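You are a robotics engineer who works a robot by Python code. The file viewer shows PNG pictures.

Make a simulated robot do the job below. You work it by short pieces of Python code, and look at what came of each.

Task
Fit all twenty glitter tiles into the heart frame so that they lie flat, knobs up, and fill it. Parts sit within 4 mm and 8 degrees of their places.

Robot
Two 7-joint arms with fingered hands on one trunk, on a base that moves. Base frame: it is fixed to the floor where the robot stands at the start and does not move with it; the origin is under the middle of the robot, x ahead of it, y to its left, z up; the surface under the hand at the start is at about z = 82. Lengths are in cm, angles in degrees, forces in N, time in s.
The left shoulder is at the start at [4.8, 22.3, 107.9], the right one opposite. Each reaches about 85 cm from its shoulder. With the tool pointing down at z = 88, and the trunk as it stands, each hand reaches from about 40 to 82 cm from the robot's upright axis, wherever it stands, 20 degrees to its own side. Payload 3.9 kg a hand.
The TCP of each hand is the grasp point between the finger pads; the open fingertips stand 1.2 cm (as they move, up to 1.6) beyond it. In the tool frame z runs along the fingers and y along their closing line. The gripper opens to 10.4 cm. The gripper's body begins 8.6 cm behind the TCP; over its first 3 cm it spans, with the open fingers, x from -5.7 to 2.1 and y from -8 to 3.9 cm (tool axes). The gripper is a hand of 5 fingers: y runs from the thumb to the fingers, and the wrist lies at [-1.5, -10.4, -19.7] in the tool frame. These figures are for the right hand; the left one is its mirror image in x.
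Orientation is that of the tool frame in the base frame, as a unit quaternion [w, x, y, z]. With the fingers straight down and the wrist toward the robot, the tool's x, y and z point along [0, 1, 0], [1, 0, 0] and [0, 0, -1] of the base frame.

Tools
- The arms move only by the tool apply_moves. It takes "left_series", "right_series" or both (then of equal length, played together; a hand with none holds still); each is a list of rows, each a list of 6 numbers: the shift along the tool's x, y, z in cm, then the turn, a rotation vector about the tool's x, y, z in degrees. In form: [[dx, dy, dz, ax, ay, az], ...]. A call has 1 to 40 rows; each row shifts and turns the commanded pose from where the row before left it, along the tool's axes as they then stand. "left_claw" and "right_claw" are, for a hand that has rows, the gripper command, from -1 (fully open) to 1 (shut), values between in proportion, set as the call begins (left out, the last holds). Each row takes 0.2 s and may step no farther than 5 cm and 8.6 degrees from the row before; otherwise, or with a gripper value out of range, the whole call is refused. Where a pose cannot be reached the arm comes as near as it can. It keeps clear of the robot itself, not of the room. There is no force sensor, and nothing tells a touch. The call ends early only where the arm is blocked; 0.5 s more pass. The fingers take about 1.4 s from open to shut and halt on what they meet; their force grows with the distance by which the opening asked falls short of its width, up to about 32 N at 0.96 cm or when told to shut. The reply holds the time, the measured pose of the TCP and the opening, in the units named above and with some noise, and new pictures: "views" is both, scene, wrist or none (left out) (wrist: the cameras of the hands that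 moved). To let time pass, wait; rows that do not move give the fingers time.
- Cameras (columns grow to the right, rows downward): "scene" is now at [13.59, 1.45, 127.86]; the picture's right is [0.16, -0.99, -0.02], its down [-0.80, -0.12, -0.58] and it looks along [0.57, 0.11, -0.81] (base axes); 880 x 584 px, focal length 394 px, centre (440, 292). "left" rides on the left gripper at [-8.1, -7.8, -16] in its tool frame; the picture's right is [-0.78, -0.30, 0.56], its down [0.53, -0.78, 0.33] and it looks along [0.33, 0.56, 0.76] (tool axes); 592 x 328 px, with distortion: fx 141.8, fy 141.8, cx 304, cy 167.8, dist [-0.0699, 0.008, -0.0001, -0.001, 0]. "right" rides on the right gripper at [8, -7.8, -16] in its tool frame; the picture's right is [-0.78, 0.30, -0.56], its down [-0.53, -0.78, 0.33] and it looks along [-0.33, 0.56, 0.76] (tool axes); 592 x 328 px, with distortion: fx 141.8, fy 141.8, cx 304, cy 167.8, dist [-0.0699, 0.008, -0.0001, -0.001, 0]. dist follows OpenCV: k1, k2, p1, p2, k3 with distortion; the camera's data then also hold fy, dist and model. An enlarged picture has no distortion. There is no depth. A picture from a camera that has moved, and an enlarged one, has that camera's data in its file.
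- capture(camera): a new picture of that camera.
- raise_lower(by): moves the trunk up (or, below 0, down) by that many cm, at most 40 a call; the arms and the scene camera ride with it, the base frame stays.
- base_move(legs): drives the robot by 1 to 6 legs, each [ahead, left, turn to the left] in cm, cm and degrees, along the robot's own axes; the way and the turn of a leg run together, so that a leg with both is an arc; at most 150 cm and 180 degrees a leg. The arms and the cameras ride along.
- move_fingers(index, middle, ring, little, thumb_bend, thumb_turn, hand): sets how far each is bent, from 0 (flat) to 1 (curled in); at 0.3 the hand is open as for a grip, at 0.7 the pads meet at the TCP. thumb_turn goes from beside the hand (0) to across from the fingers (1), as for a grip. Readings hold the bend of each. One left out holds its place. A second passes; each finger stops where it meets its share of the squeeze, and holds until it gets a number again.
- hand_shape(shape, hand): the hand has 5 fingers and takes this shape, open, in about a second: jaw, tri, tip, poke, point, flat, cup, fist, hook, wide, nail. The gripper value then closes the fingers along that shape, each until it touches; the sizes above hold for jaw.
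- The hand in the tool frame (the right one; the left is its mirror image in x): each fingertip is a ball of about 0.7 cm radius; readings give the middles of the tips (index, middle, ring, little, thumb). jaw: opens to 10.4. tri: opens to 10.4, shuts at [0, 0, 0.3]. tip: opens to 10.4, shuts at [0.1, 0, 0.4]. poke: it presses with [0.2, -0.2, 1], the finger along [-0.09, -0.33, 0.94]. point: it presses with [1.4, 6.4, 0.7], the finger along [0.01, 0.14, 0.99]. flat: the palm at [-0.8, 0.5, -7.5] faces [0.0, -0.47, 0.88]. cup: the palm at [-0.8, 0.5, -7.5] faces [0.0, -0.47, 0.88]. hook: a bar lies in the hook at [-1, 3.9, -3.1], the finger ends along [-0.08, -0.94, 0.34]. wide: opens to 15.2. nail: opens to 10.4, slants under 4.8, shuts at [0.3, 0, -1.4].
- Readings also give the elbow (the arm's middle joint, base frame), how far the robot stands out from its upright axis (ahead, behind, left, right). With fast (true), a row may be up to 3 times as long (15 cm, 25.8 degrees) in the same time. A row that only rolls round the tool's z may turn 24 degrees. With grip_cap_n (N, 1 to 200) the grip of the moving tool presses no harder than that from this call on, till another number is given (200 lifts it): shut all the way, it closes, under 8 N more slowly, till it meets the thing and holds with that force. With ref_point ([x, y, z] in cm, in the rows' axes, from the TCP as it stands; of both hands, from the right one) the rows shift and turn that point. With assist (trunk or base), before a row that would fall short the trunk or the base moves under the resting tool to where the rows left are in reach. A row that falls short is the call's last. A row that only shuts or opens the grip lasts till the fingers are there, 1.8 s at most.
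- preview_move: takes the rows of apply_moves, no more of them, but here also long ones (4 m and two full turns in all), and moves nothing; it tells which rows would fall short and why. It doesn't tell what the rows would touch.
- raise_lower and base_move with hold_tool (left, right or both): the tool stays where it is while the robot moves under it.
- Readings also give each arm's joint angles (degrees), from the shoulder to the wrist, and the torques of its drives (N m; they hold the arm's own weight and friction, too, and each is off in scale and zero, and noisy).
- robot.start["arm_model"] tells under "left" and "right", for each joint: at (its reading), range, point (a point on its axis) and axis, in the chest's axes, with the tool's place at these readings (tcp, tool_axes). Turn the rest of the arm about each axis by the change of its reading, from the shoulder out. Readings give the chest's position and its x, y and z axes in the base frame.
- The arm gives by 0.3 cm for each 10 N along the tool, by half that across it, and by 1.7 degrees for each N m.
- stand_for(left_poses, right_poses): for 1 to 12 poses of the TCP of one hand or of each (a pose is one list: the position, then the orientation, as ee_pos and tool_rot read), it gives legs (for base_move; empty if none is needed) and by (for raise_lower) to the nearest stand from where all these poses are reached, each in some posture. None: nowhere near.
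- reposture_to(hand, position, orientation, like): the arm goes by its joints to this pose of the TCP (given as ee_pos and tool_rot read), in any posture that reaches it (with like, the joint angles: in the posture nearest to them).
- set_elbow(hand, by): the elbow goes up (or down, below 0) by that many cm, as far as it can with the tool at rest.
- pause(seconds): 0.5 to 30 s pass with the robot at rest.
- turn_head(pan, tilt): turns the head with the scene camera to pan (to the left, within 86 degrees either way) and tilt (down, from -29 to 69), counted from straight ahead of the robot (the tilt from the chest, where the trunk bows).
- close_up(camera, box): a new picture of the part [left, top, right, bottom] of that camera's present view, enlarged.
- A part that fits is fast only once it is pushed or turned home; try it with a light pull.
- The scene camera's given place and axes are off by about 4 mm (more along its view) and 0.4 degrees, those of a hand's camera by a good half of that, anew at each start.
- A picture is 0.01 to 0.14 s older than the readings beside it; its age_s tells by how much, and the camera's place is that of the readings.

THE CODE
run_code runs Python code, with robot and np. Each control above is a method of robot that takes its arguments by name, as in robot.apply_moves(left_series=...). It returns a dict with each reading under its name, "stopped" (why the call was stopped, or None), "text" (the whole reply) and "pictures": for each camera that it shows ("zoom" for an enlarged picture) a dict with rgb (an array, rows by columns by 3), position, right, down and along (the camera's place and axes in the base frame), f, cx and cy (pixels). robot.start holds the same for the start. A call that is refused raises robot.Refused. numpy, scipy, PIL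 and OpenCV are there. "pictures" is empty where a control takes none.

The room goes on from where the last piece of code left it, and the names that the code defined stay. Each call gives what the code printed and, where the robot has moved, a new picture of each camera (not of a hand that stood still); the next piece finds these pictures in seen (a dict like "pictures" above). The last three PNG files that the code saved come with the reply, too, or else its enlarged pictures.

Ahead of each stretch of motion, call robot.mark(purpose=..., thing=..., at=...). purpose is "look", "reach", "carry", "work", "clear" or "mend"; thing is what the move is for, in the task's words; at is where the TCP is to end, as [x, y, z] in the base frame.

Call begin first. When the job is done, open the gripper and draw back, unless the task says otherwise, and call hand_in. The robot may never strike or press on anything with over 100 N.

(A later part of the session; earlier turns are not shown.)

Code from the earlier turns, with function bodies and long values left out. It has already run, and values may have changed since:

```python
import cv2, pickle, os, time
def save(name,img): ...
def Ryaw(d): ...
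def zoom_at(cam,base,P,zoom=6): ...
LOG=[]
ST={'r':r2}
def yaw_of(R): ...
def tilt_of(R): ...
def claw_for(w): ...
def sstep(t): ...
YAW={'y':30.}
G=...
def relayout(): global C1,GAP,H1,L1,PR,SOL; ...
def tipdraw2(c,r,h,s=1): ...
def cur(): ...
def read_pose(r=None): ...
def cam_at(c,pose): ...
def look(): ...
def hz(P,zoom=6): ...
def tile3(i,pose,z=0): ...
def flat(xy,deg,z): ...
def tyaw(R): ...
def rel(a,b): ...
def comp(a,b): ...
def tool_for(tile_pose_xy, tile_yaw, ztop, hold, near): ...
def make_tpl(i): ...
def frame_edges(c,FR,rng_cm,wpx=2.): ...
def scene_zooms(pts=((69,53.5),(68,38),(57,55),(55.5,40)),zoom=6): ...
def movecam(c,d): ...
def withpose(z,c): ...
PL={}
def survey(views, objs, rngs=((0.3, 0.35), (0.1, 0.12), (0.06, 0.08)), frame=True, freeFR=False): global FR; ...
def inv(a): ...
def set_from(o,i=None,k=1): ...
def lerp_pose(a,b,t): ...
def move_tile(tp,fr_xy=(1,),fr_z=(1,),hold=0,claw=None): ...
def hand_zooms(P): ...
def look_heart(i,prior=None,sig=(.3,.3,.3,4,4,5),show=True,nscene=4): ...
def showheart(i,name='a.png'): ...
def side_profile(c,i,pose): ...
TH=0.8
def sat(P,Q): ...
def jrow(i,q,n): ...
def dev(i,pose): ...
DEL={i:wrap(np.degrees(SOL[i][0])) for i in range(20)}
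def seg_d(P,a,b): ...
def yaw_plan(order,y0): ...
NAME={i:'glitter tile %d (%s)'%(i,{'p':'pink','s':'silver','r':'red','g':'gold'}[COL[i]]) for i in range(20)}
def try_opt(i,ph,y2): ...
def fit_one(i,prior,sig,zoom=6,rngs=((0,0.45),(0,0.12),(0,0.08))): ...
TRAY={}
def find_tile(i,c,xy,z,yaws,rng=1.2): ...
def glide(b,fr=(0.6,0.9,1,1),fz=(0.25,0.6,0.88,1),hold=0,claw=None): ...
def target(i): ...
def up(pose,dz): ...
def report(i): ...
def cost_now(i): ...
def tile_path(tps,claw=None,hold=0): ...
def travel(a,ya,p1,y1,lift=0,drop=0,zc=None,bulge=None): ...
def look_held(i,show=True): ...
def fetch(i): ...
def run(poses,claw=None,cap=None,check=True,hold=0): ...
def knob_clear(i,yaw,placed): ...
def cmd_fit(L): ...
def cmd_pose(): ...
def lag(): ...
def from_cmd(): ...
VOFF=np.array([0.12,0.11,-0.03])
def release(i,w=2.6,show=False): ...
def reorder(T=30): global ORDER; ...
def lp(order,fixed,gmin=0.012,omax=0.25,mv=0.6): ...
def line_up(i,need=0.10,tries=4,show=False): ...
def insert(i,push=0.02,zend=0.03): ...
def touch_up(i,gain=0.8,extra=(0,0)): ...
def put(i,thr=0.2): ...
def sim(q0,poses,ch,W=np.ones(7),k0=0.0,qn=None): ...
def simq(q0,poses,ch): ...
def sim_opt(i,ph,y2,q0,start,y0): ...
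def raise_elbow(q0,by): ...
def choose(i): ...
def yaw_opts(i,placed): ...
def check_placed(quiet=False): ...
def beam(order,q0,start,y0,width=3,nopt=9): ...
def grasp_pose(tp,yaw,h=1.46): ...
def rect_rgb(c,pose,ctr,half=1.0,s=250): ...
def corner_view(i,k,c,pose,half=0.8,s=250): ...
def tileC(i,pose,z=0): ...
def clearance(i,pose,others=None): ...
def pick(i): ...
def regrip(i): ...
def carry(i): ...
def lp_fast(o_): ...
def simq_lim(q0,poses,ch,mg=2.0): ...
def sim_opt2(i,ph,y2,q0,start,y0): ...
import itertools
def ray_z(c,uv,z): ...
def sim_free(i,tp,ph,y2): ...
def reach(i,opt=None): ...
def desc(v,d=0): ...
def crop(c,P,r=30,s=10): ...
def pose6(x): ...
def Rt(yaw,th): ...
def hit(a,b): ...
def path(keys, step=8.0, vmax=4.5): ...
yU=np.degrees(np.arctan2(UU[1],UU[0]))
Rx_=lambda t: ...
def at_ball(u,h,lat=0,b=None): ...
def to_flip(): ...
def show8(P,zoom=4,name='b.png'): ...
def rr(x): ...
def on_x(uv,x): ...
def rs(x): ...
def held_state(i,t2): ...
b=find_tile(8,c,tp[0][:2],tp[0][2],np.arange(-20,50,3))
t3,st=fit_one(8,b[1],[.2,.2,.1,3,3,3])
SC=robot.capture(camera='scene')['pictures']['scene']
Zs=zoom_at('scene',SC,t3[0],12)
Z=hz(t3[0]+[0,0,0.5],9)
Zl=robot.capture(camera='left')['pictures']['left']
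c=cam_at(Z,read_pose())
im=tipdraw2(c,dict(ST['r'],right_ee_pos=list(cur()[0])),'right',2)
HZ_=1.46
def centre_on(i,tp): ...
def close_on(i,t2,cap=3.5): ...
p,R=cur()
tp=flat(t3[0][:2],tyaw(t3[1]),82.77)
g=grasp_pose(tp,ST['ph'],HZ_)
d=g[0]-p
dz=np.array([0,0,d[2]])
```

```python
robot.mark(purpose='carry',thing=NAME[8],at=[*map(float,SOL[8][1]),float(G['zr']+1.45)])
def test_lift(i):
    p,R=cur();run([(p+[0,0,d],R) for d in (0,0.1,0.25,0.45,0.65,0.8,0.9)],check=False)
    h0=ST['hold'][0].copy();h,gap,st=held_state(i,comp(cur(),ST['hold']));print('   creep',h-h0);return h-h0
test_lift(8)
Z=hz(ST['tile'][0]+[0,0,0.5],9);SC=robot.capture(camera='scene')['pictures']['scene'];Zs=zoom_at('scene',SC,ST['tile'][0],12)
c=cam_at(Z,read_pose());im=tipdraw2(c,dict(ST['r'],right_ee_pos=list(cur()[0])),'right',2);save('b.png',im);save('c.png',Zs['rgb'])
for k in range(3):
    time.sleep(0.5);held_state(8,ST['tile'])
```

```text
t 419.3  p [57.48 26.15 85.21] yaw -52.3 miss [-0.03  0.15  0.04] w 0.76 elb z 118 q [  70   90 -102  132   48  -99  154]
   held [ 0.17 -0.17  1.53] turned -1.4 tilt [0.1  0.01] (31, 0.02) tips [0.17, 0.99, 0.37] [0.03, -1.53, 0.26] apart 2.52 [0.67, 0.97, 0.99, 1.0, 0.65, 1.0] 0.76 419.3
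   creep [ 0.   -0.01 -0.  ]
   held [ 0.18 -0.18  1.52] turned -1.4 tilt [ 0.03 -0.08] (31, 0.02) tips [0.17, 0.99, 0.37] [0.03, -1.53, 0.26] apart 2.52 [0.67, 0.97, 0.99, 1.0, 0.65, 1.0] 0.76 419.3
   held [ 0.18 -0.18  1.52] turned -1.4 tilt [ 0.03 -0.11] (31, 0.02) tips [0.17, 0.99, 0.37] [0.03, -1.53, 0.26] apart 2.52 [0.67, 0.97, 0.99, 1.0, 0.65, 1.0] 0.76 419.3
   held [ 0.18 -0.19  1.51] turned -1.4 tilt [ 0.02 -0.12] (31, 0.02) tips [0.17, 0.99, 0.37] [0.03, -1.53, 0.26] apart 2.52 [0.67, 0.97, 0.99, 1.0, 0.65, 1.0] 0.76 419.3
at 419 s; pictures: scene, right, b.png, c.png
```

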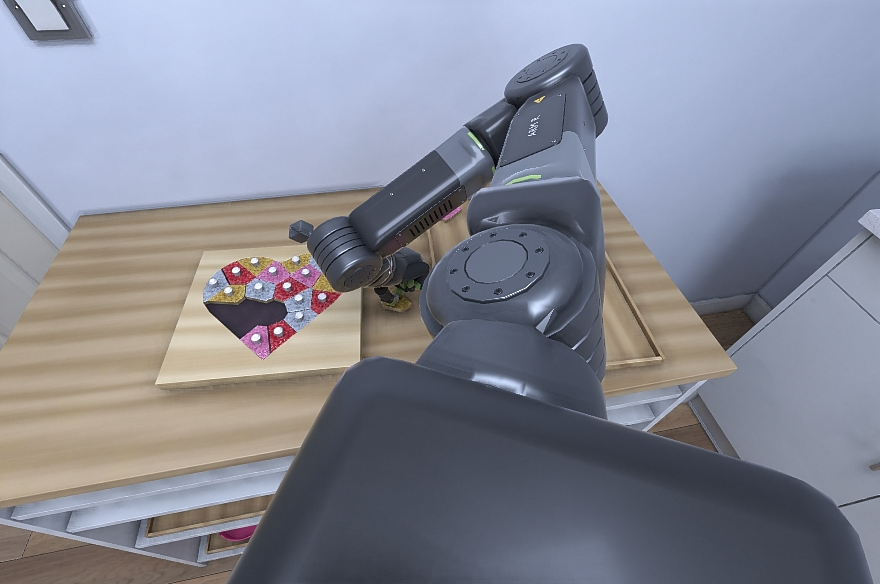

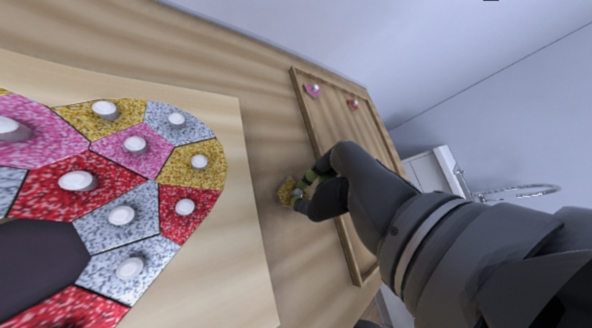

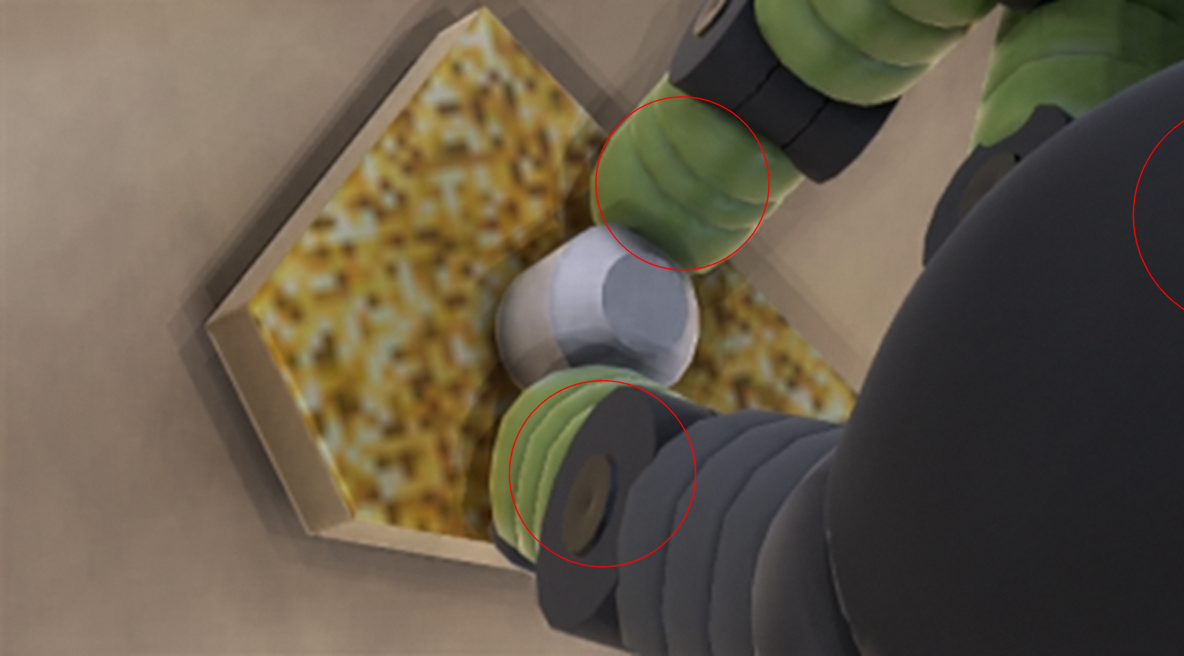

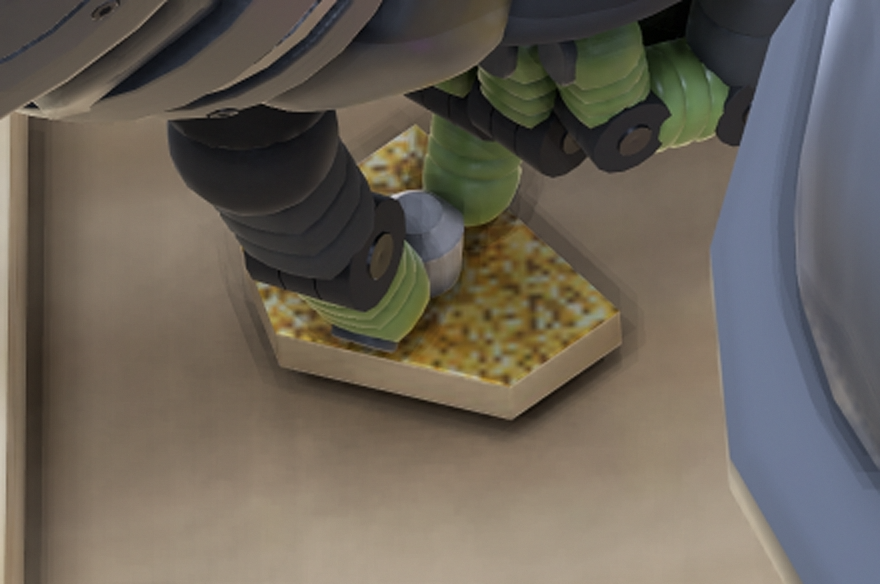

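```python
ZC_=88.5;ST['y2']=yU+DEL[8]+360-tyaw(ST['tile'][1]);print(ST['y2'])
carry(8)
```

```text
136.4858122833747
   target mm/deg [-0.55  0.04 -0.  ] entry offset [ 2.47 -0.8 ] clearance 1.8 plan 0.55 least later 1.3
t 426.7  p [60.57 52.33 86.83] yaw 137.0 miss [-0.02  0.03 -0.16] w 0.56 elb z 114 q [ 73  65 -87  83 121 -64 -80]
   tile 8 off place mm [ 2.18 -1.81] z 0.99 yaw -4.72 tilt [-2.27  2.55] hold [ 0.28 -0.21  1.59] n (34, 0.03) (31, 0.03) vis-read [ 0.21  0.06 -0.  ]
   clearance mm {-1: 1.9, 4: 0.4} bottom 0.06
at 427 s; pictures: scene, right, 1759_zoom.png, 1760_zoom.png, 1761_zoom.png
```

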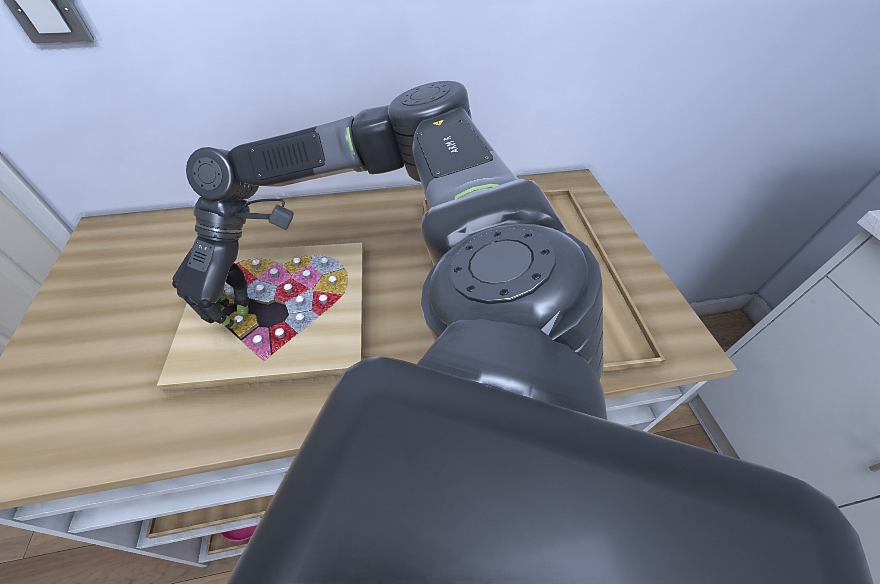

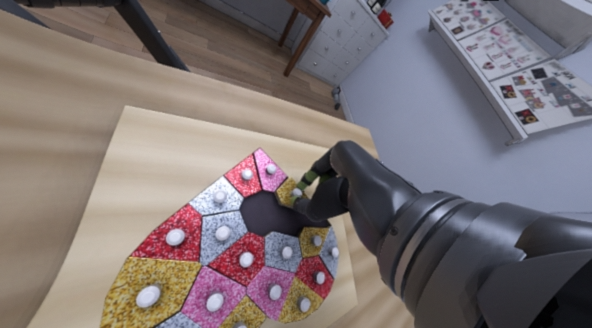

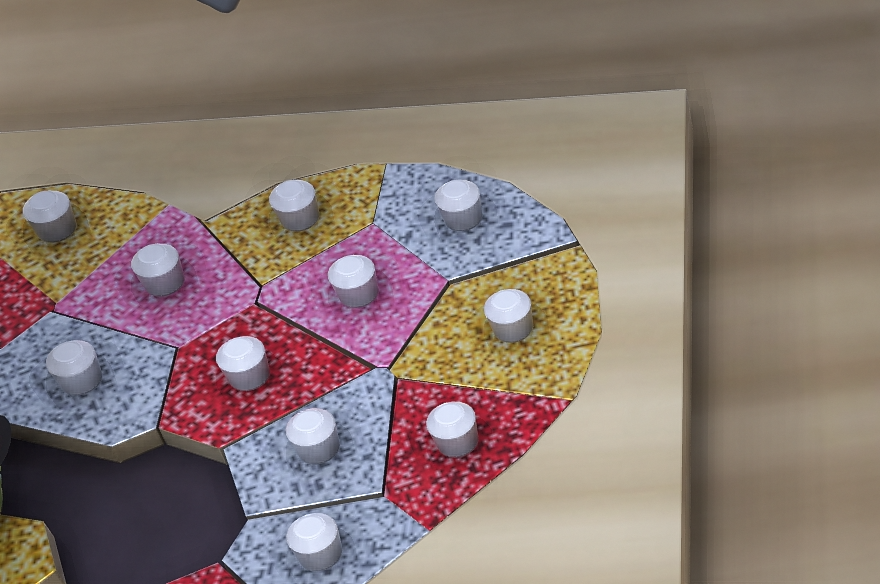

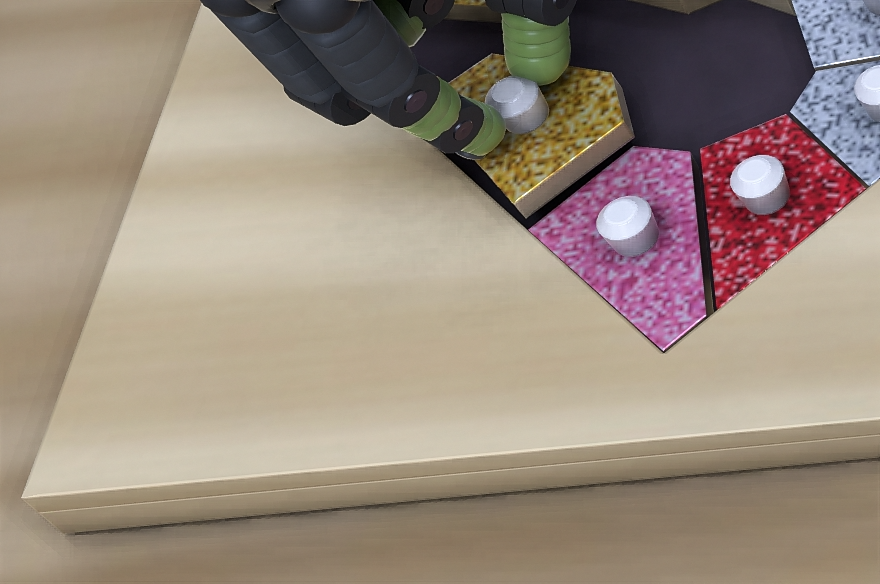

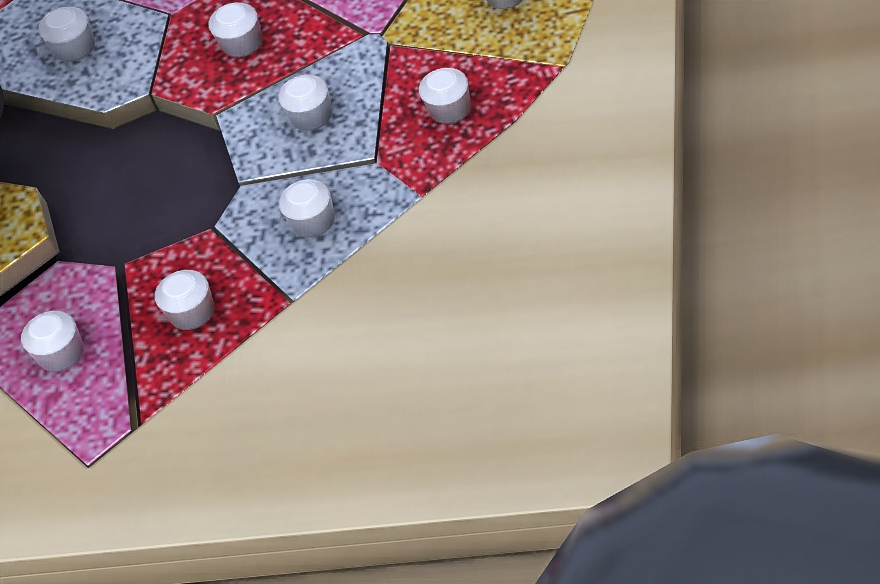

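```python
print('loss',put(8))
```

```text
t 427.4  p [60.59 52.34 87.05] yaw 141.3 miss [-0.2  -0.11  0.15] w 0.56 elb z 114 q [ 71  64 -85  79 126 -68 -88]
   tile 8 off place mm [ 1.41 -0.99] z 1.11 yaw -0.32 tilt [0.16 0.32] hold [ 0.28 -0.21  1.59] n (31, 0.02) (32, 0.02) vis-read [ 0.16  0.08 -0.09]
   clearance mm {-1: 2.0, 4: 1.2} bottom 0.29
t 428.8  p [60.42 52.41 85.96] yaw 141.8 miss [-0.11 -0.12  0.08] w 0.69 elb z 113 q [ 70  63 -85  79 126 -68 -89]
   tile 8 off place mm [ 0.35 -0.21] z 0.18 yaw 2.23 tilt [-3.55  1.47] hold [ 0.22 -0.28  1.54] n (30, 0.03) (31, 0.02) vis-read [0.13 0.08 0.02]
   clearance mm {-1: 0.4, 4: 0.9} bottom -0.79
   from target mm/deg [ 0.91 -0.25  2.23] plan loss 0.58 least later 1.0
Traceback (most recent call last):
  File "code133", line 1, in <module>
    print('loss',put(8))
                 ~~~^^^
  File "code72", line 31, in put
    if p[2]-G['zr']>0.25 or np.abs(tilt_of(R)).max()>3: raise RuntimeError('not down')
                                                        ^^^^^^^^^^^^^^^^^^^^^^^^^^^^^^
RuntimeError: not down
at 429 s; pictures: scene, right, a.png
```

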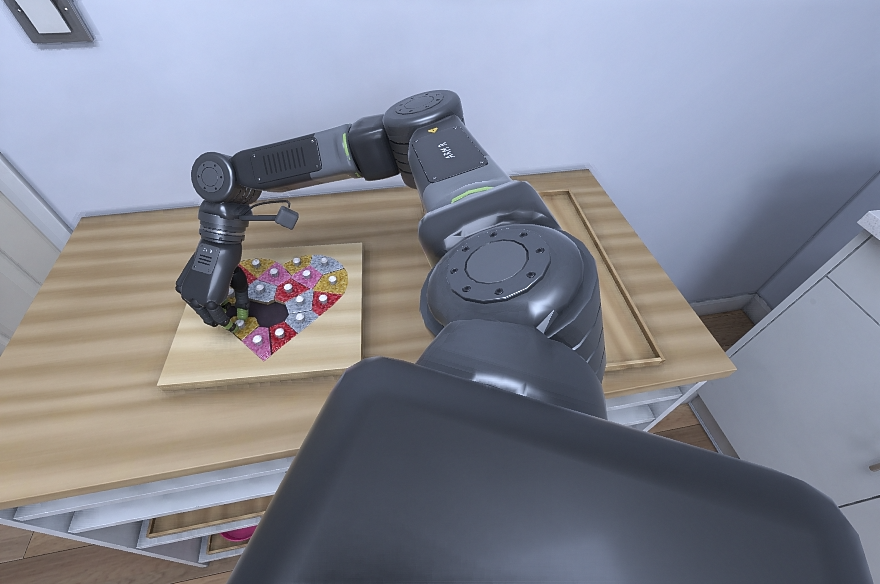

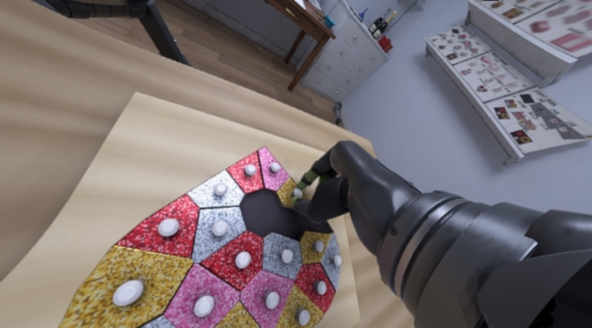

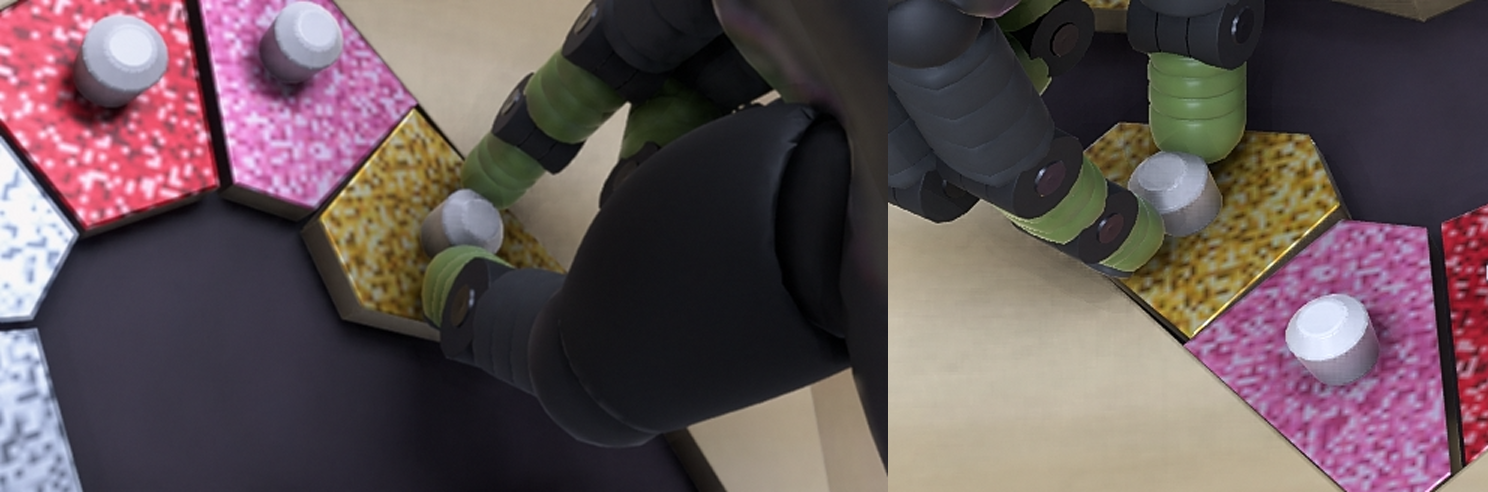

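```python
print(tile3(8,ST['tile'],-TH)[:,2]-G['zr']+TH,tile3(8,ST['tile'])[:,:2],tilt_of(-cur()[1]))
```

```text
[0.3  0.3  0.19 0.01 0.2 ] [[61.49 50.02]
 [62.91 53.25]
 [61.81 55.05]
 [57.78 52.4 ]
 [59.74 49.59]] [ 2.53 -2.59]
at 429 s; pictures: none, as the robot has not moved
```

```python
print(touch_up(8,gain=0.9))
```

```text
t 429.5  p [60.39 52.33 85.86] yaw 140.0 miss [-0.18 -0.14  0.03] w 0.84 elb z 113 q [ 68  63 -84  77 129 -68 -91]
   tile 8 off place mm [-0.22 -0.02] z 0.00 yaw 0.93 tilt [ 0.04 -0.03] hold [ 0.23 -0.29  1.52] n (29, 0.02) (31, 0.02) vis-read [ 0.18  0.15 -0.07]
   clearance mm {-1: 0.1, 4: 0.6} bottom -0.80
   from target mm/deg [ 0.33 -0.06  0.93] plan loss 0.11 least later 1.2
0.10772600606673954
at 430 s; pictures: scene, right, a.png
```

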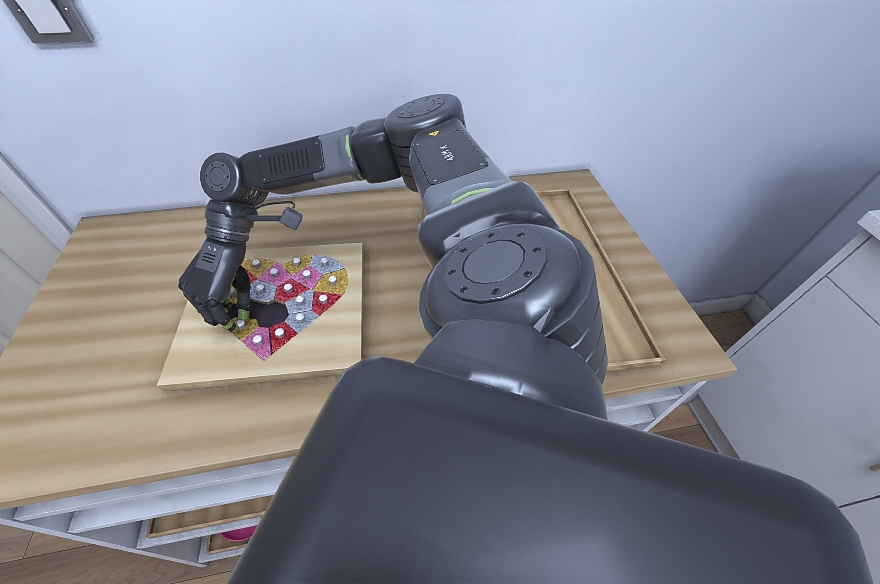

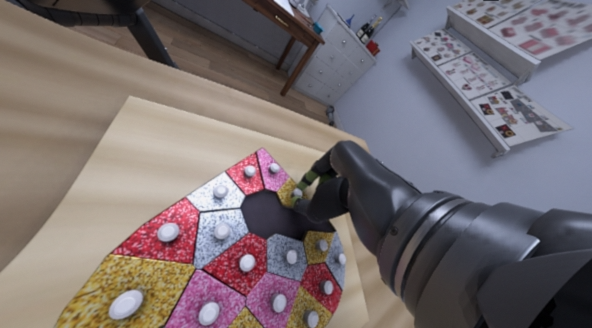

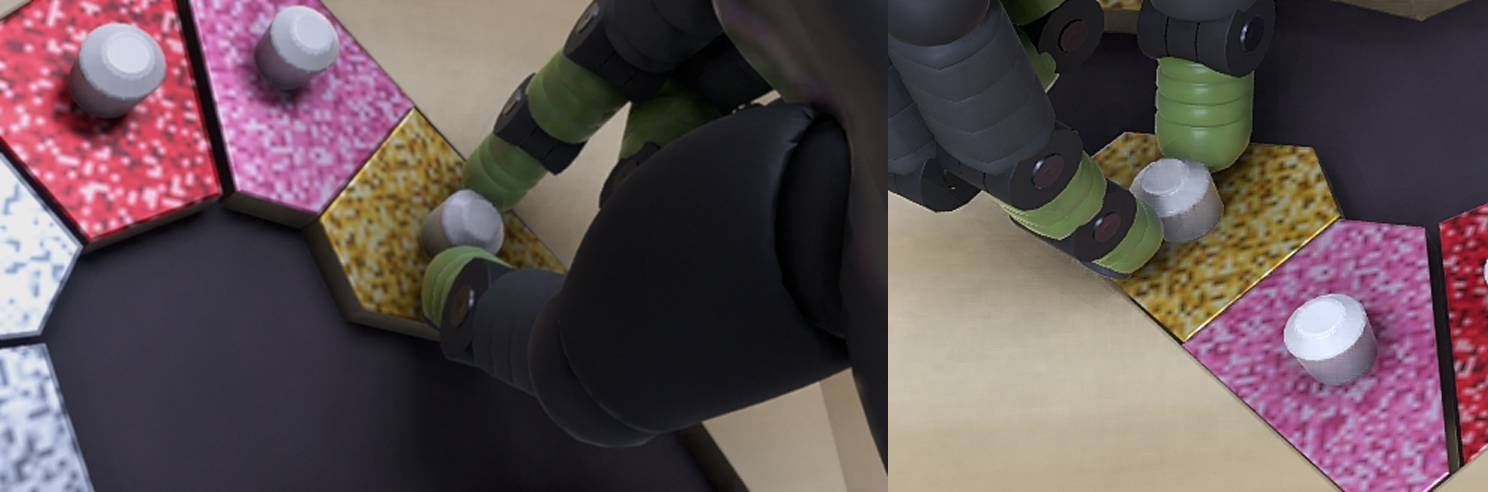

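```python
def release(i,w=2.6,show=False):
    robot.mark(purpose='clear',thing=NAME[i],at=[*map(float,cur()[0]+[0,0,2.5])])
    seat=flat(ST['tile'][0][:2],tyaw(ST['tile'][1]),G['zr']);hy=ST['hold'][0][1];p,R=cur();R0=Ryaw(yaw_of(R));tl=np.linalg.norm(tilt_of(R))
    dz=np.clip(1.58-ST['hold'][0][2]-(ST['tile'][0][2]-G['zr']),0.03,0.2)+min(0.2,0.03*max(0,tl-1))
    Rk=lambda t:lerp_pose((p,R),(p,R0),t if tl>2 else 0)[1]
    off=R0@np.array([0,np.clip(hy,-.15,.15),0])
    r=run([(p,R),(p+[0,0,0.01],R),(p+[0,0,0.7*dz],Rk(.3)),(p+[0,0,dz],Rk(.7))],claw=claw_for(w),check=False)
    if r['right_grip_width']<2.1: raise RuntimeError('not open')
    p,R=cur()
    run([(p,R)]+[(p+off+[0,0,d],R) for d in (0.25,0.8,1.6,2.2)],check=False)
    look_heart(i,prior=seat,sig=(.2,.2,.03,2,2,4),show=show)
    p,R=ST['tile'];ok=abs(p[2]-G['zr'])<0.1 and np.abs(tilt_of(R)).max()<1.2 and ST['o']['st'].get((1,i),(0,))[0]+ST['o']['st'].get((0,i),(0,))[0]>20
    if not ok: showheart(i);raise RuntimeError('not seated')
    PL[i]=flat(p[:2],tyaw(R),G['zr'])
release(8)
fx={j:dev(j,PL[j]) for j in PL}
for o1 in itertools.permutations([0,2,13]):
    v,pl,_=lp(list(o1),fx);b=beam(list(o1),ST['r']['right_joint angles'],cur(),YAW['y'],3,10)
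    print(o1,round(v,2),[round(float(pl[i][2])*10,1) for i in o1],round(b[0]),[tuple(float(v) for v in t) for t in b[4]])
```

```text
t 431.5  p [60.29 52.34 86.04] yaw 140.1 miss [-0.28 -0.14  0.02] w 2.75 elb z 114 q [ 70  63 -85  80 124 -66 -86]
t 432.7  p [60.56 52.48 88.21] yaw 140.1 miss [ 0.16  0.24 -0.03] w 2.77 elb z 115 q [ 76  65 -88  82 125 -68 -84]
   tile 8 off place mm [ 0.35 -0.24] z 0.00 yaw 0.08 tilt [ 0.01 -0.07] hold [ 0.33 -0.2   4.  ] n (46, 0.02) (38, 0.03) vis-read [ 0.19 -0.    0.05]
(0, 2, 13) 0.75 [1.3, 1.3, 1.2] 132 [(0.0, -55.0, 72.0, 36.0, 2.0, 115.0, 117.0, 2.0), (2.0, 45.0, 11.0, 20.0, 2.0, 113.0, 115.0, 0.6), (13.0, 65.0, -8.0, 11.0, 2.0, 115.0, 117.0, 1.2)]
(0, 13, 2) 0.75 [1.3, 1.2, 1.3] 188 [(0.0, -40.0, 87.0, 34.0, 2.0, 115.0, 116.0, 1.6), (13.0, 140.0, 67.0, 17.0, 2.0, 116.0, 117.0, 1.3), (2.0, -25.0, -59.0, -2.0, 6.0, 111.0, 112.0, 0.5)]
(2, 0, 13) 0.81 [1.4, 1.3, 1.1] 553 [(2.0, 45.0, 11.0, -63.0, 5.0, 115.0, 135.0, 0.6), (0.0, 65.0, 192.0, -61.0, 5.0, 110.0, 111.0, 0.6), (13.0, 145.0, 72.0, 4.0, 6.0, 111.0, 125.0, 0.6)]
(2, 13, 0) 0.81 [1.4, 1.1, 1.3] 633 [(2.0, 45.0, 11.0, -63.0, 5.0, 115.0, 135.0, 0.6), (13.0, 110.0, 37.0, -61.0, 5.0, 122.0, 137.0, 0.6), (0.0, 80.0, 207.0, -16.0, 5.0, 113.0, 114.0, 1.1)]
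(13, 0, 2) 0.75 [1.2, 1.3, 1.3] 179 [(13.0, 140.0, 67.0, 18.0, 2.0, 115.0, 117.0, 1.3), (0.0, -25.0, 102.0, 34.0, 2.0, 109.0, 110.0, 1.0), (2.0, -25.0, -59.0, -1.0, 6.0, 111.0, 112.0, 0.5)]
(13, 2, 0) 0.75 [1.2, 1.4, 1.3] 252 [(13.0, 140.0, 67.0, 18.0, 2.0, 115.0, 117.0, 1.3), (2.0, -25.0, -59.0, -5.0, 6.0, 109.0, 110.0, 0.5), (0.0, -25.0, 102.0, -5.0, 6.0, 110.0, 111.0, 0.9)]
at 433 s; pictures: scene, right, 1815_zoom.png, 1816_zoom.png, 1817_zoom.png
```

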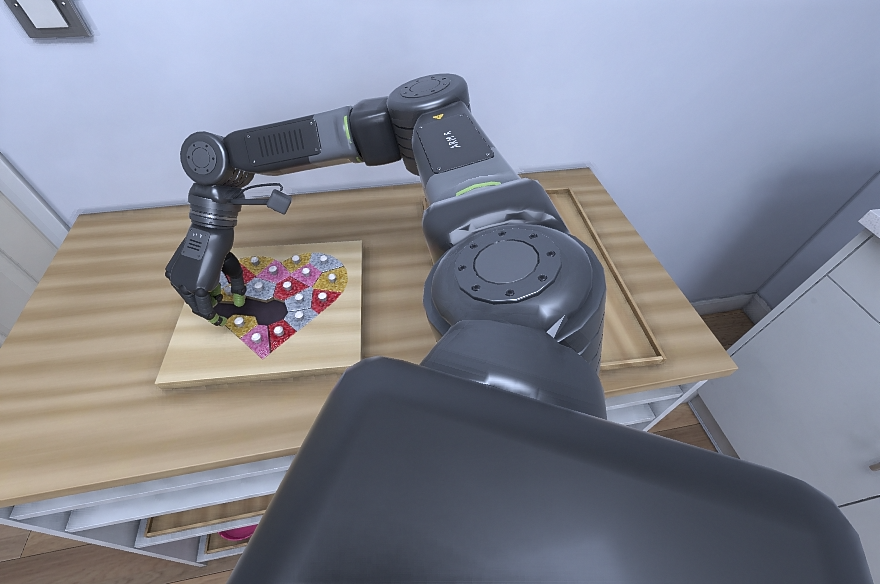

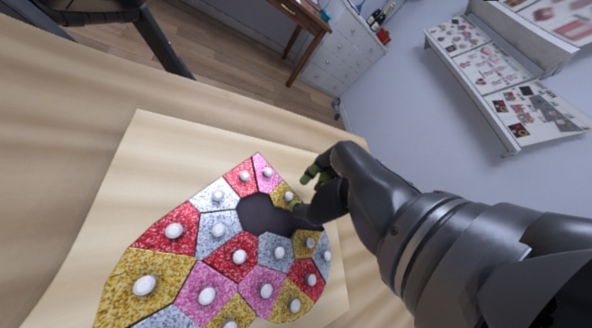

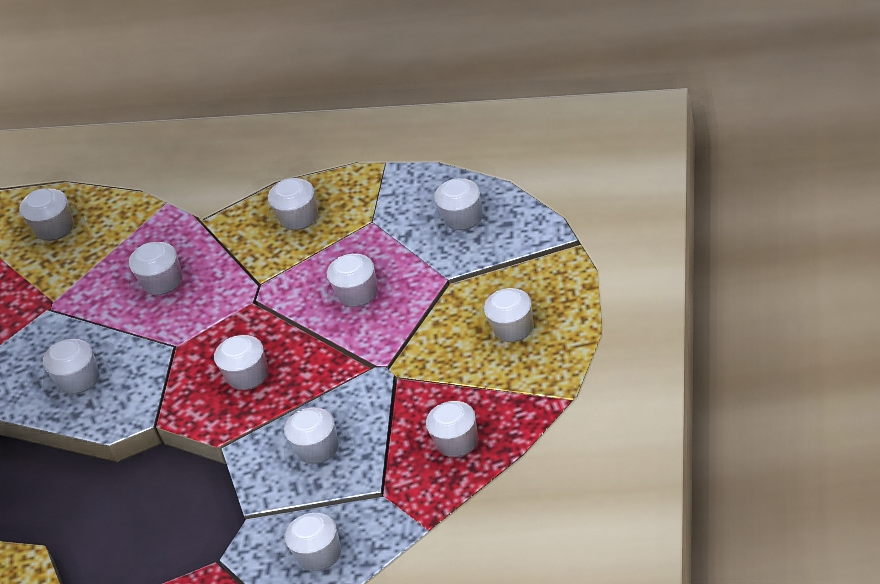

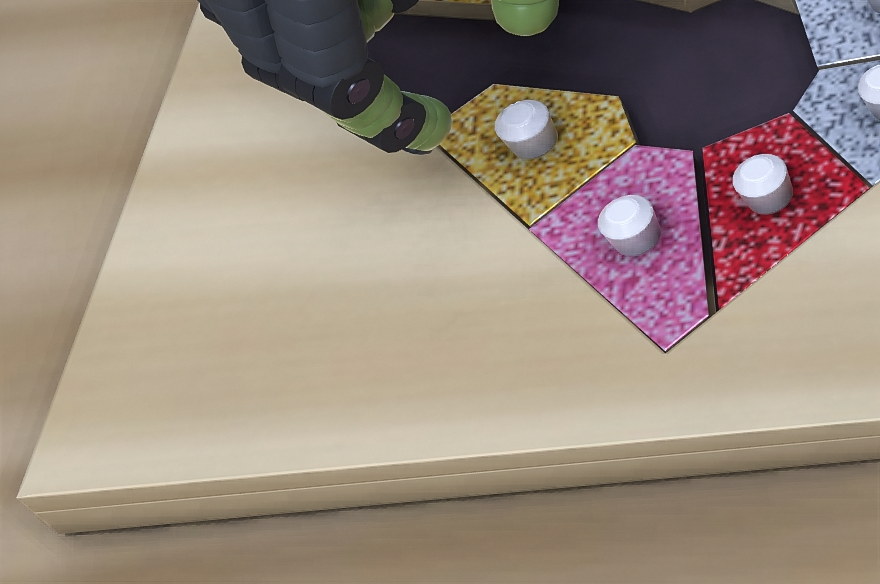

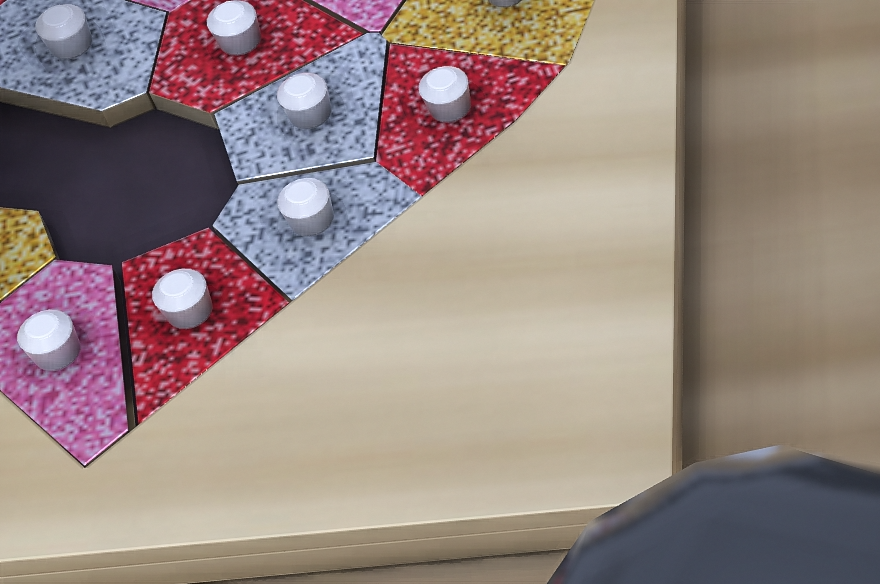

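```python
ORDER=list(PL)+[0,2,13];HZ_=1.45
def centre_on(i,tp):
    for k in range(4):
        t2,st=fit_one(i,tp,[.2,.2,.1,.3,.3,3]);h=rel(cur(),t2)[0];print('   knob in the open pinch',h,st,ST['r']['right_fingertips'][0],ST['r']['right_fingertips'][4])
        if (-0.08<h[0]<0.08 and 1.38<h[2]<1.50 and -0.15<h[1]<0.2) or k==3: return t2
        g=grasp_pose(flat(t2[0][:2],0,t2[0][2]),ST['ph'],HZ_);p,R=cur()
        glide((p+(g[0]-p)*[0.65,0.65,0.7],R),(1,),(1,));tp=t2
def pick(i):
    tp=flat(TRAY[i][0][:2],tyaw(TRAY[i][1]),TRAY[i][0][2]);g=grasp_pose(tp,ST['ph'],HZ_)
    glide((g[0]+0.6*lag(),g[1]));close_on(i,centre_on(i,tp))
    robot.mark(purpose='carry',thing=NAME[i],at=[*map(float,SOL[i][1]),float(G['zr']+1.45)])
    return test_lift(i)
reach(0,opt=(-55,-55+DEL[0]));check_placed();pick(0)
```

```text
t 439.0  p [77.3   8.69 86.45] yaw -55.2 miss [-0.12 -0.17 -0.08] w 2.31 elb z 120 q [  75  103 -101   91   54  -71  110]
open tips [0.0, 1.89, 0.43] [0.01, -2.02, 0.3] [0.6, 0.93, 0.95, 0.96, 0.61, 1.0]
   in tray: off [-1.69 -0.97 -1.02] mm, yaw -0.1 (40, 0.02)
   placed (mm,mm,deg): {10: (0.9, -0.0, -0.1), 12: (-0.3, -0.4, -0.2), 17: (0.5, -0.6, 0.4), 19: (1.2, -0.8, 0.0), 15: (0.5, -0.6, 0.3), 16: (0.3, -0.8, -0.0), 6: (-0.2, -1.3, -0.5), 9: (1.2, -1.6, -0.1), 11: (1.0, 0.2, -0.1), 3: (2.0, 0.6, -0.6), 1: (1.2, -0.3, -0.2), 7: (1.1, -0.4, -0.1), 5: (1.2, -0.8, 0.7), 14: (0.6, -1.7, -0.0), 18: (0.7, -1.5, 0.4), 4: (0.2, 0.1, 0.5), 8: (0.4, -0.2, 0.1)}
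t 441.0  p [77.24  8.68 84.75] yaw -55.2 miss [ 0.07 -0.01  0.12] w 2.31 elb z 120 q [  74  101 -103   90   54  -68  112]
   knob in the open pinch [0.04 0.04 1.42] (26, 0.04) [0.0, 1.89, 0.43] [0.01, -2.02, 0.3]
   held [ 0.01 -0.23  1.5 ] turned 1.9 tilt [0.1  0.26] (21, 0.05) tips [0.07, 0.92, 0.5] [0.01, -1.63, 0.34] apart 2.55 [0.67, 0.96, 0.98, 0.99, 0.65, 1.0] 0.66 442.5
t 444.0  p [77.35  8.87 85.69] yaw -55.1 miss [ 0.15  0.02 -0.05] w 0.66 elb z 120 q [  74  102 -102   91   54  -69  111]
   held [-0.   -0.24  1.48] turned 4.0 tilt [ 0.9  -0.43] (19, 0.05) tips [0.07, 0.92, 0.5] [0.01, -1.63, 0.34] apart 2.55 [0.66, 0.97, 0.99, 1.0, 0.64, 1.0] 0.66 444.0
   creep [-0.01 -0.01 -0.02]
at 444 s; pictures: scene, right, 1830_zoom.png, 1833_zoom.png, 1836_zoom.png
```

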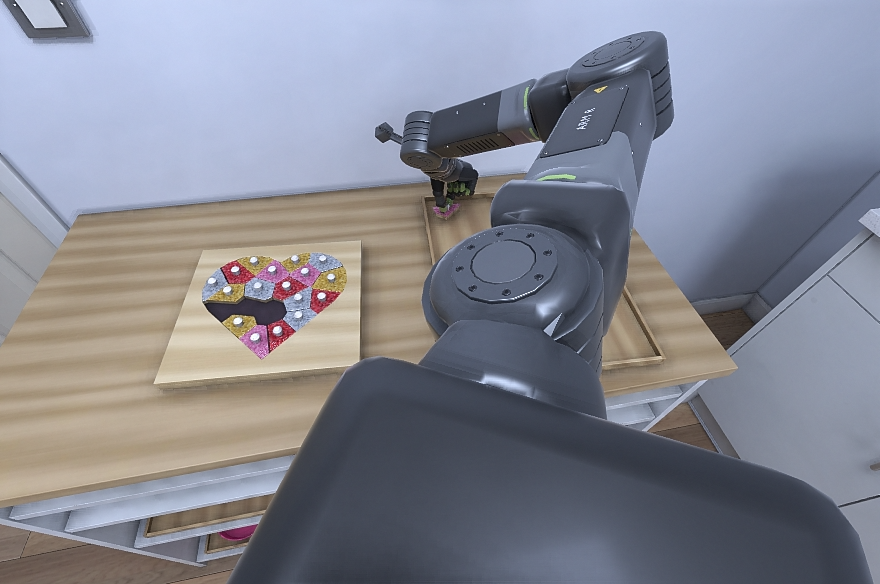

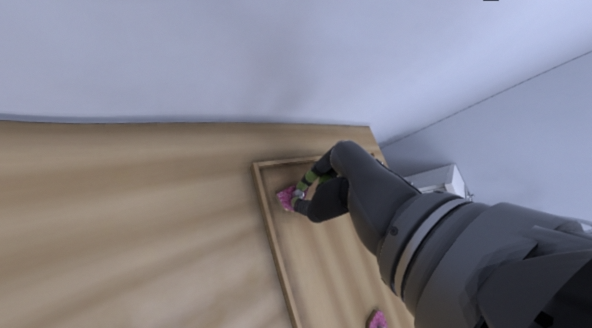

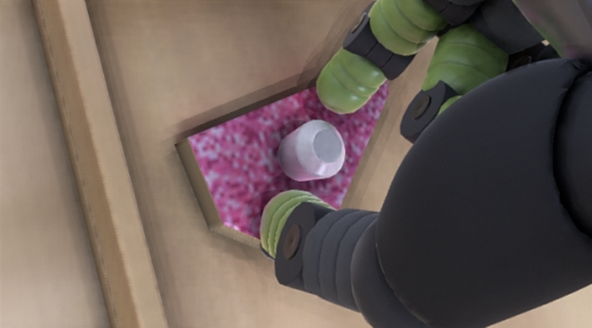

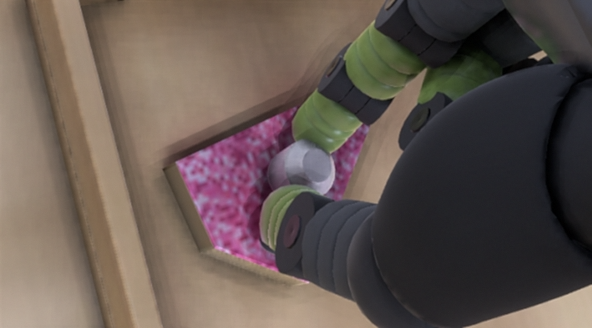

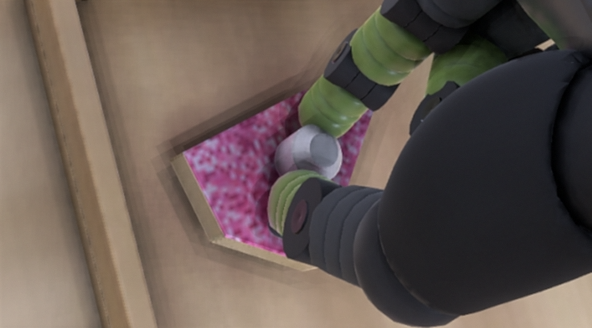

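```python
def carry(i):
    t=target(i);ins=t['ins']
    tp,ty=tool_for(ins[0][:2],tyaw(ins[1])+0.3,G['zr']+TH+0.4,ST['hold'],ST['y2'])
    robot.mark(purpose='carry',thing=NAME[i],at=[*map(float,SOL[i][1]),float(G['zr']+1.45)])
    a=cmd_pose();ps=travel((np.r_[a[0][:2],ZC_-1],a[1]),YAW['y'],tp-VOFF,ty);KS=np.array([PL[j][0][:2] for j in PL]);out=[a,(a[0]+[0,0,0.45],a[1])]
    for k,(p,R) in enumerate(ps[1:]):
        dk=np.linalg.norm(KS-p[:2],axis=1).min();zl=87.15+(ZC_-87.15)*float(sstep(np.array((15-dk)/8)))
        z=min(ZC_ if k<3 else p[2],zl,out[-1][0][2]+0.75);out.append((np.r_[p[:2],z],R))
    print('   path z',[round(float(p[2]),1) for p,R in out]);print('   y',[round(float(p[1]),1) for p,R in out])
    run(out);YAW['y']=ty
    look_held(i,show=False);return report(i)
carry(0)
```

```text
target mm/deg [0.9  0.34 0.09] entry offset [-0.31 -0.95] clearance 0.8 plan 0.73 least later 1.2
   path z [85.6, 86.1, 86.8, 87.2, 87.2, 87.2, 87.2, 87.2, 87.6, 88.3, 88.5, 88.5, 88.5, 88.5, 88.5, 88.5, 88.5, 88.5, 88.5, 88.4, 87.9, 87.3, 87.0]
   y [8.8, 8.8, 9.3, 10.7, 13.3, 16.2, 19.2, 22.1, 25.1, 28.0, 31.0, 33.9, 36.9, 39.8, 42.8, 45.8, 48.7, 51.7, 53.7, 54.9, 55.2, 55.2, 55.2]
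t 449.4  p [64.85 55.2  86.85] yaw 68.0 miss [-0.1  -0.   -0.11] w 0.6 elb z 116 q [ 81  70 -99 101  67 -37  25]
   tile 6 moved [-0.03 -0.   -0.02]
   tile 0 off place mm [-0.18 -0.9 ] z 1.22 yaw -0.47 tilt [0.01 1.89] hold [ 0.03 -0.25  1.46] n (23, 0.08) (20, 0.08) vis-read [0.17 0.09 0.08]
   clearance mm {-1: 1.2, 11: 1.4, 3: 2.3, 8: 0.0} bottom 0.33
at 449 s; pictures: scene, right, 1849_zoom.png, 1850_zoom.png, 1851_zoom.png
```

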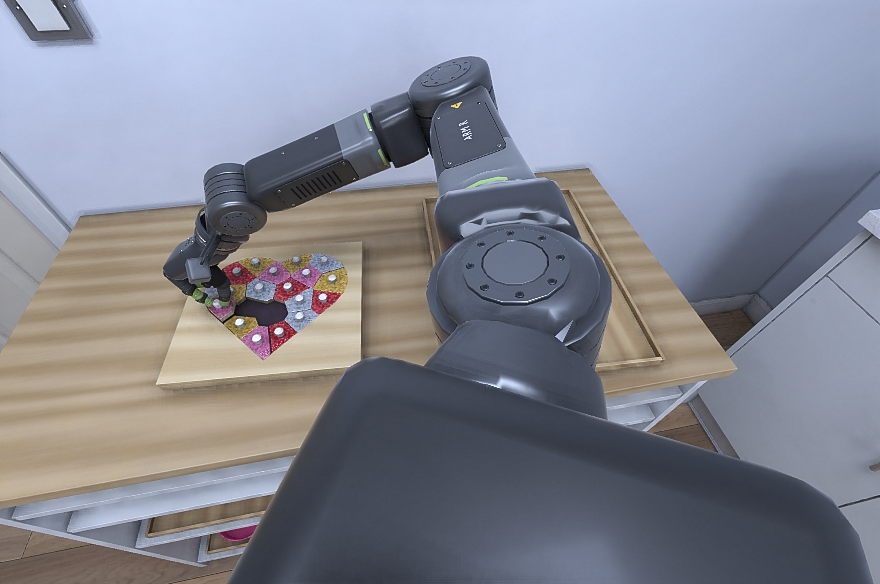

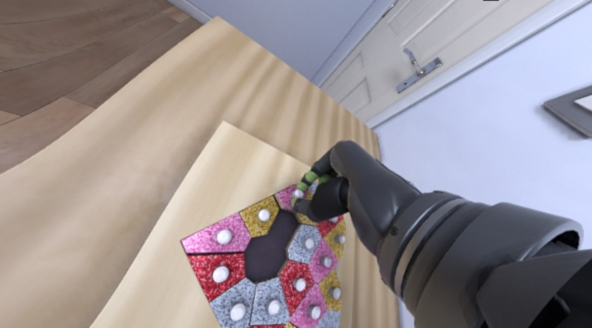

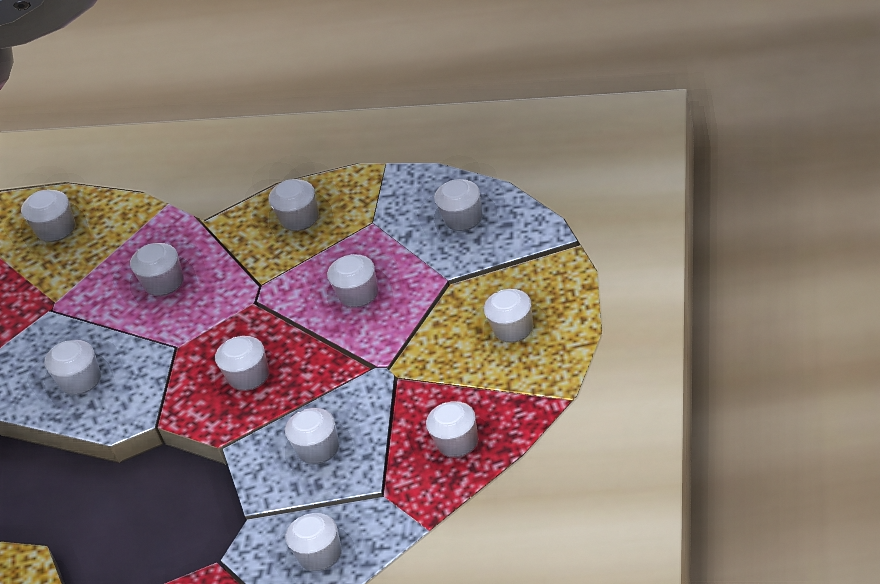

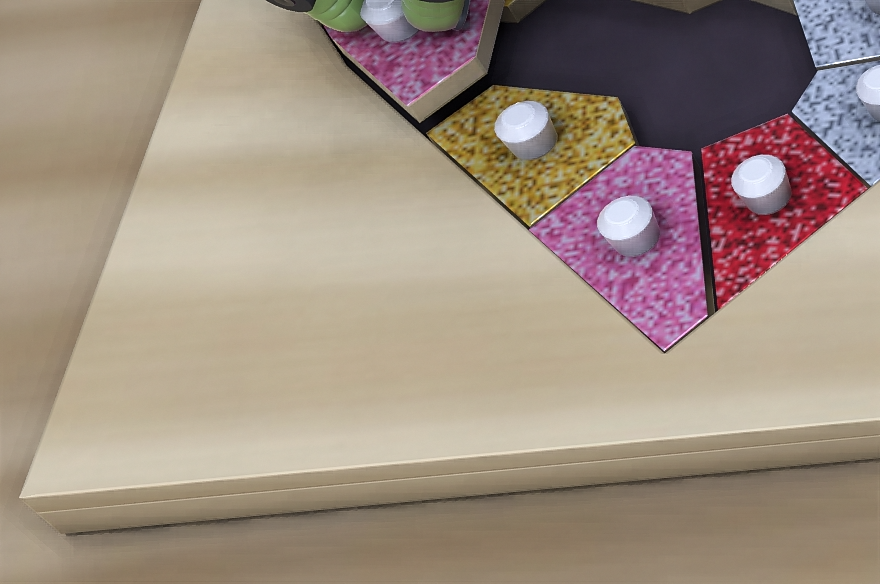

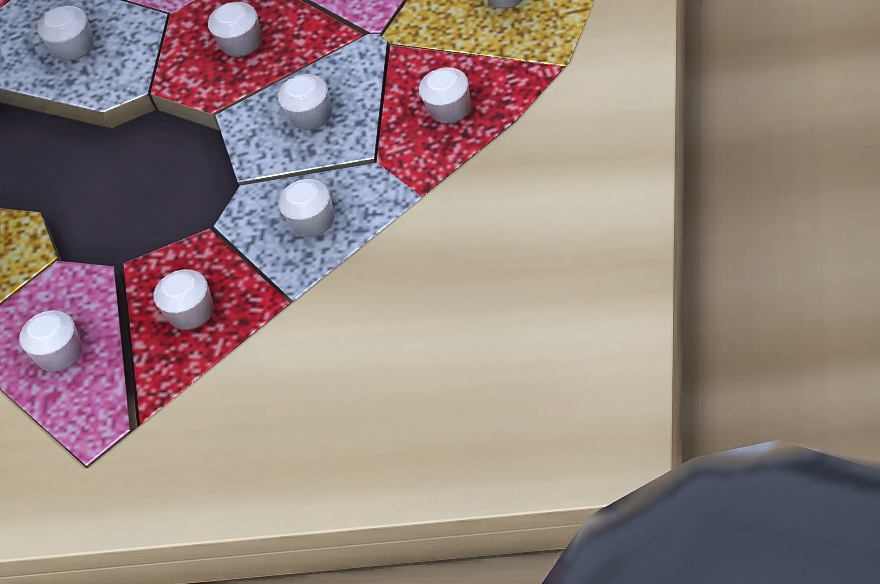

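```python
def best_entry(i,fin,rmax=0.8):
    out=[]
    for r_ in np.arange(0,rmax+.01,0.1):
        bb=None
        for a in (np.arange(36)*np.pi/18 if r_ else [0]):
            for dy in (-3,-1.5,-0.7,0,0.7,1.5,3):
                P=flat(fin[0][:2]+r_*np.array([np.cos(a),np.sin(a)]),tyaw(fin[1])+dy,G['zr']);c=min(clearance(i,P).values())
                if bb is None or c>bb[0]: bb=(c,r_,np.degrees(a),dy)
        out.append(bb);print(np.round(bb,3))
    return out
best_entry(0,ST['tg']['fin'],0.6)
def layout(extra={},name='b.png',ctr=(62,50),s=55):
    im=np.full((1000,1000,3),255,np.uint8);f=lambda P:(np.c_[500-(P[:,1]-ctr[1])*s,500-(P[:,0]-ctr[0])*s]*16).astype(np.int32)
    cv2.polylines(im,[f(H1)],True,(0,0,0),1,cv2.LINE_AA,4)
    for j,P in list(PL.items())+list(extra.items()):
        cv2.polylines(im,[f(tile3(j,P))],True,(0,0,200) if j in PL else (220,0,0),1,cv2.LINE_AA,4);cv2.putText(im,str(j),tuple(int(v) for v in f(P[0][None])[0]//16),0,0.7,(0,0,0),2)
    save(name,im)
fx={j:dev(j,PL[j]) for j in PL};v,pl,mv_=lp([0,2,13],fx);print({j:(d*[10,10,1]).round(1) for j,d in mv_.items() if np.abs(d).max()>0.005},{j:(x[0]*[10,10,1],x[1]*10,x[2]*10) for j,x in pl.items()})
layout({j:flat(SOL[j][1]+pl[j][0][:2],np.degrees(SOL[j][0])+pl[j][0][2],G['zr']) for j in pl});showheart(0)
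```

```text
[ 0.   0.   0.  -0.7]
[  0.08   0.1  250.     0.  ]
[  0.06   0.2  270.     0.  ]
[  0.03   0.3  270.    -0.7 ]
[ -0.02   0.4  270.    -0.7 ]
[ -0.07   0.5  270.    -1.5 ]
[ -0.11   0.6  270.    -1.5 ]
{} {0: (array([0.81, 0.31, 0.06]), array([-0.  , -0.85]), np.float64(1.257420387335071)), 2: (array([ 0.52, -0.  , -0.  ]), array([ 0.29, -0.  ]), np.float64(1.2870398745221976)), 13: (array([ 0.69, -0.  ,  0.06]), array([-0.  , -0.37]), np.float64(1.1908641264418385))}
at 449 s; pictures: b.png, a.png
```

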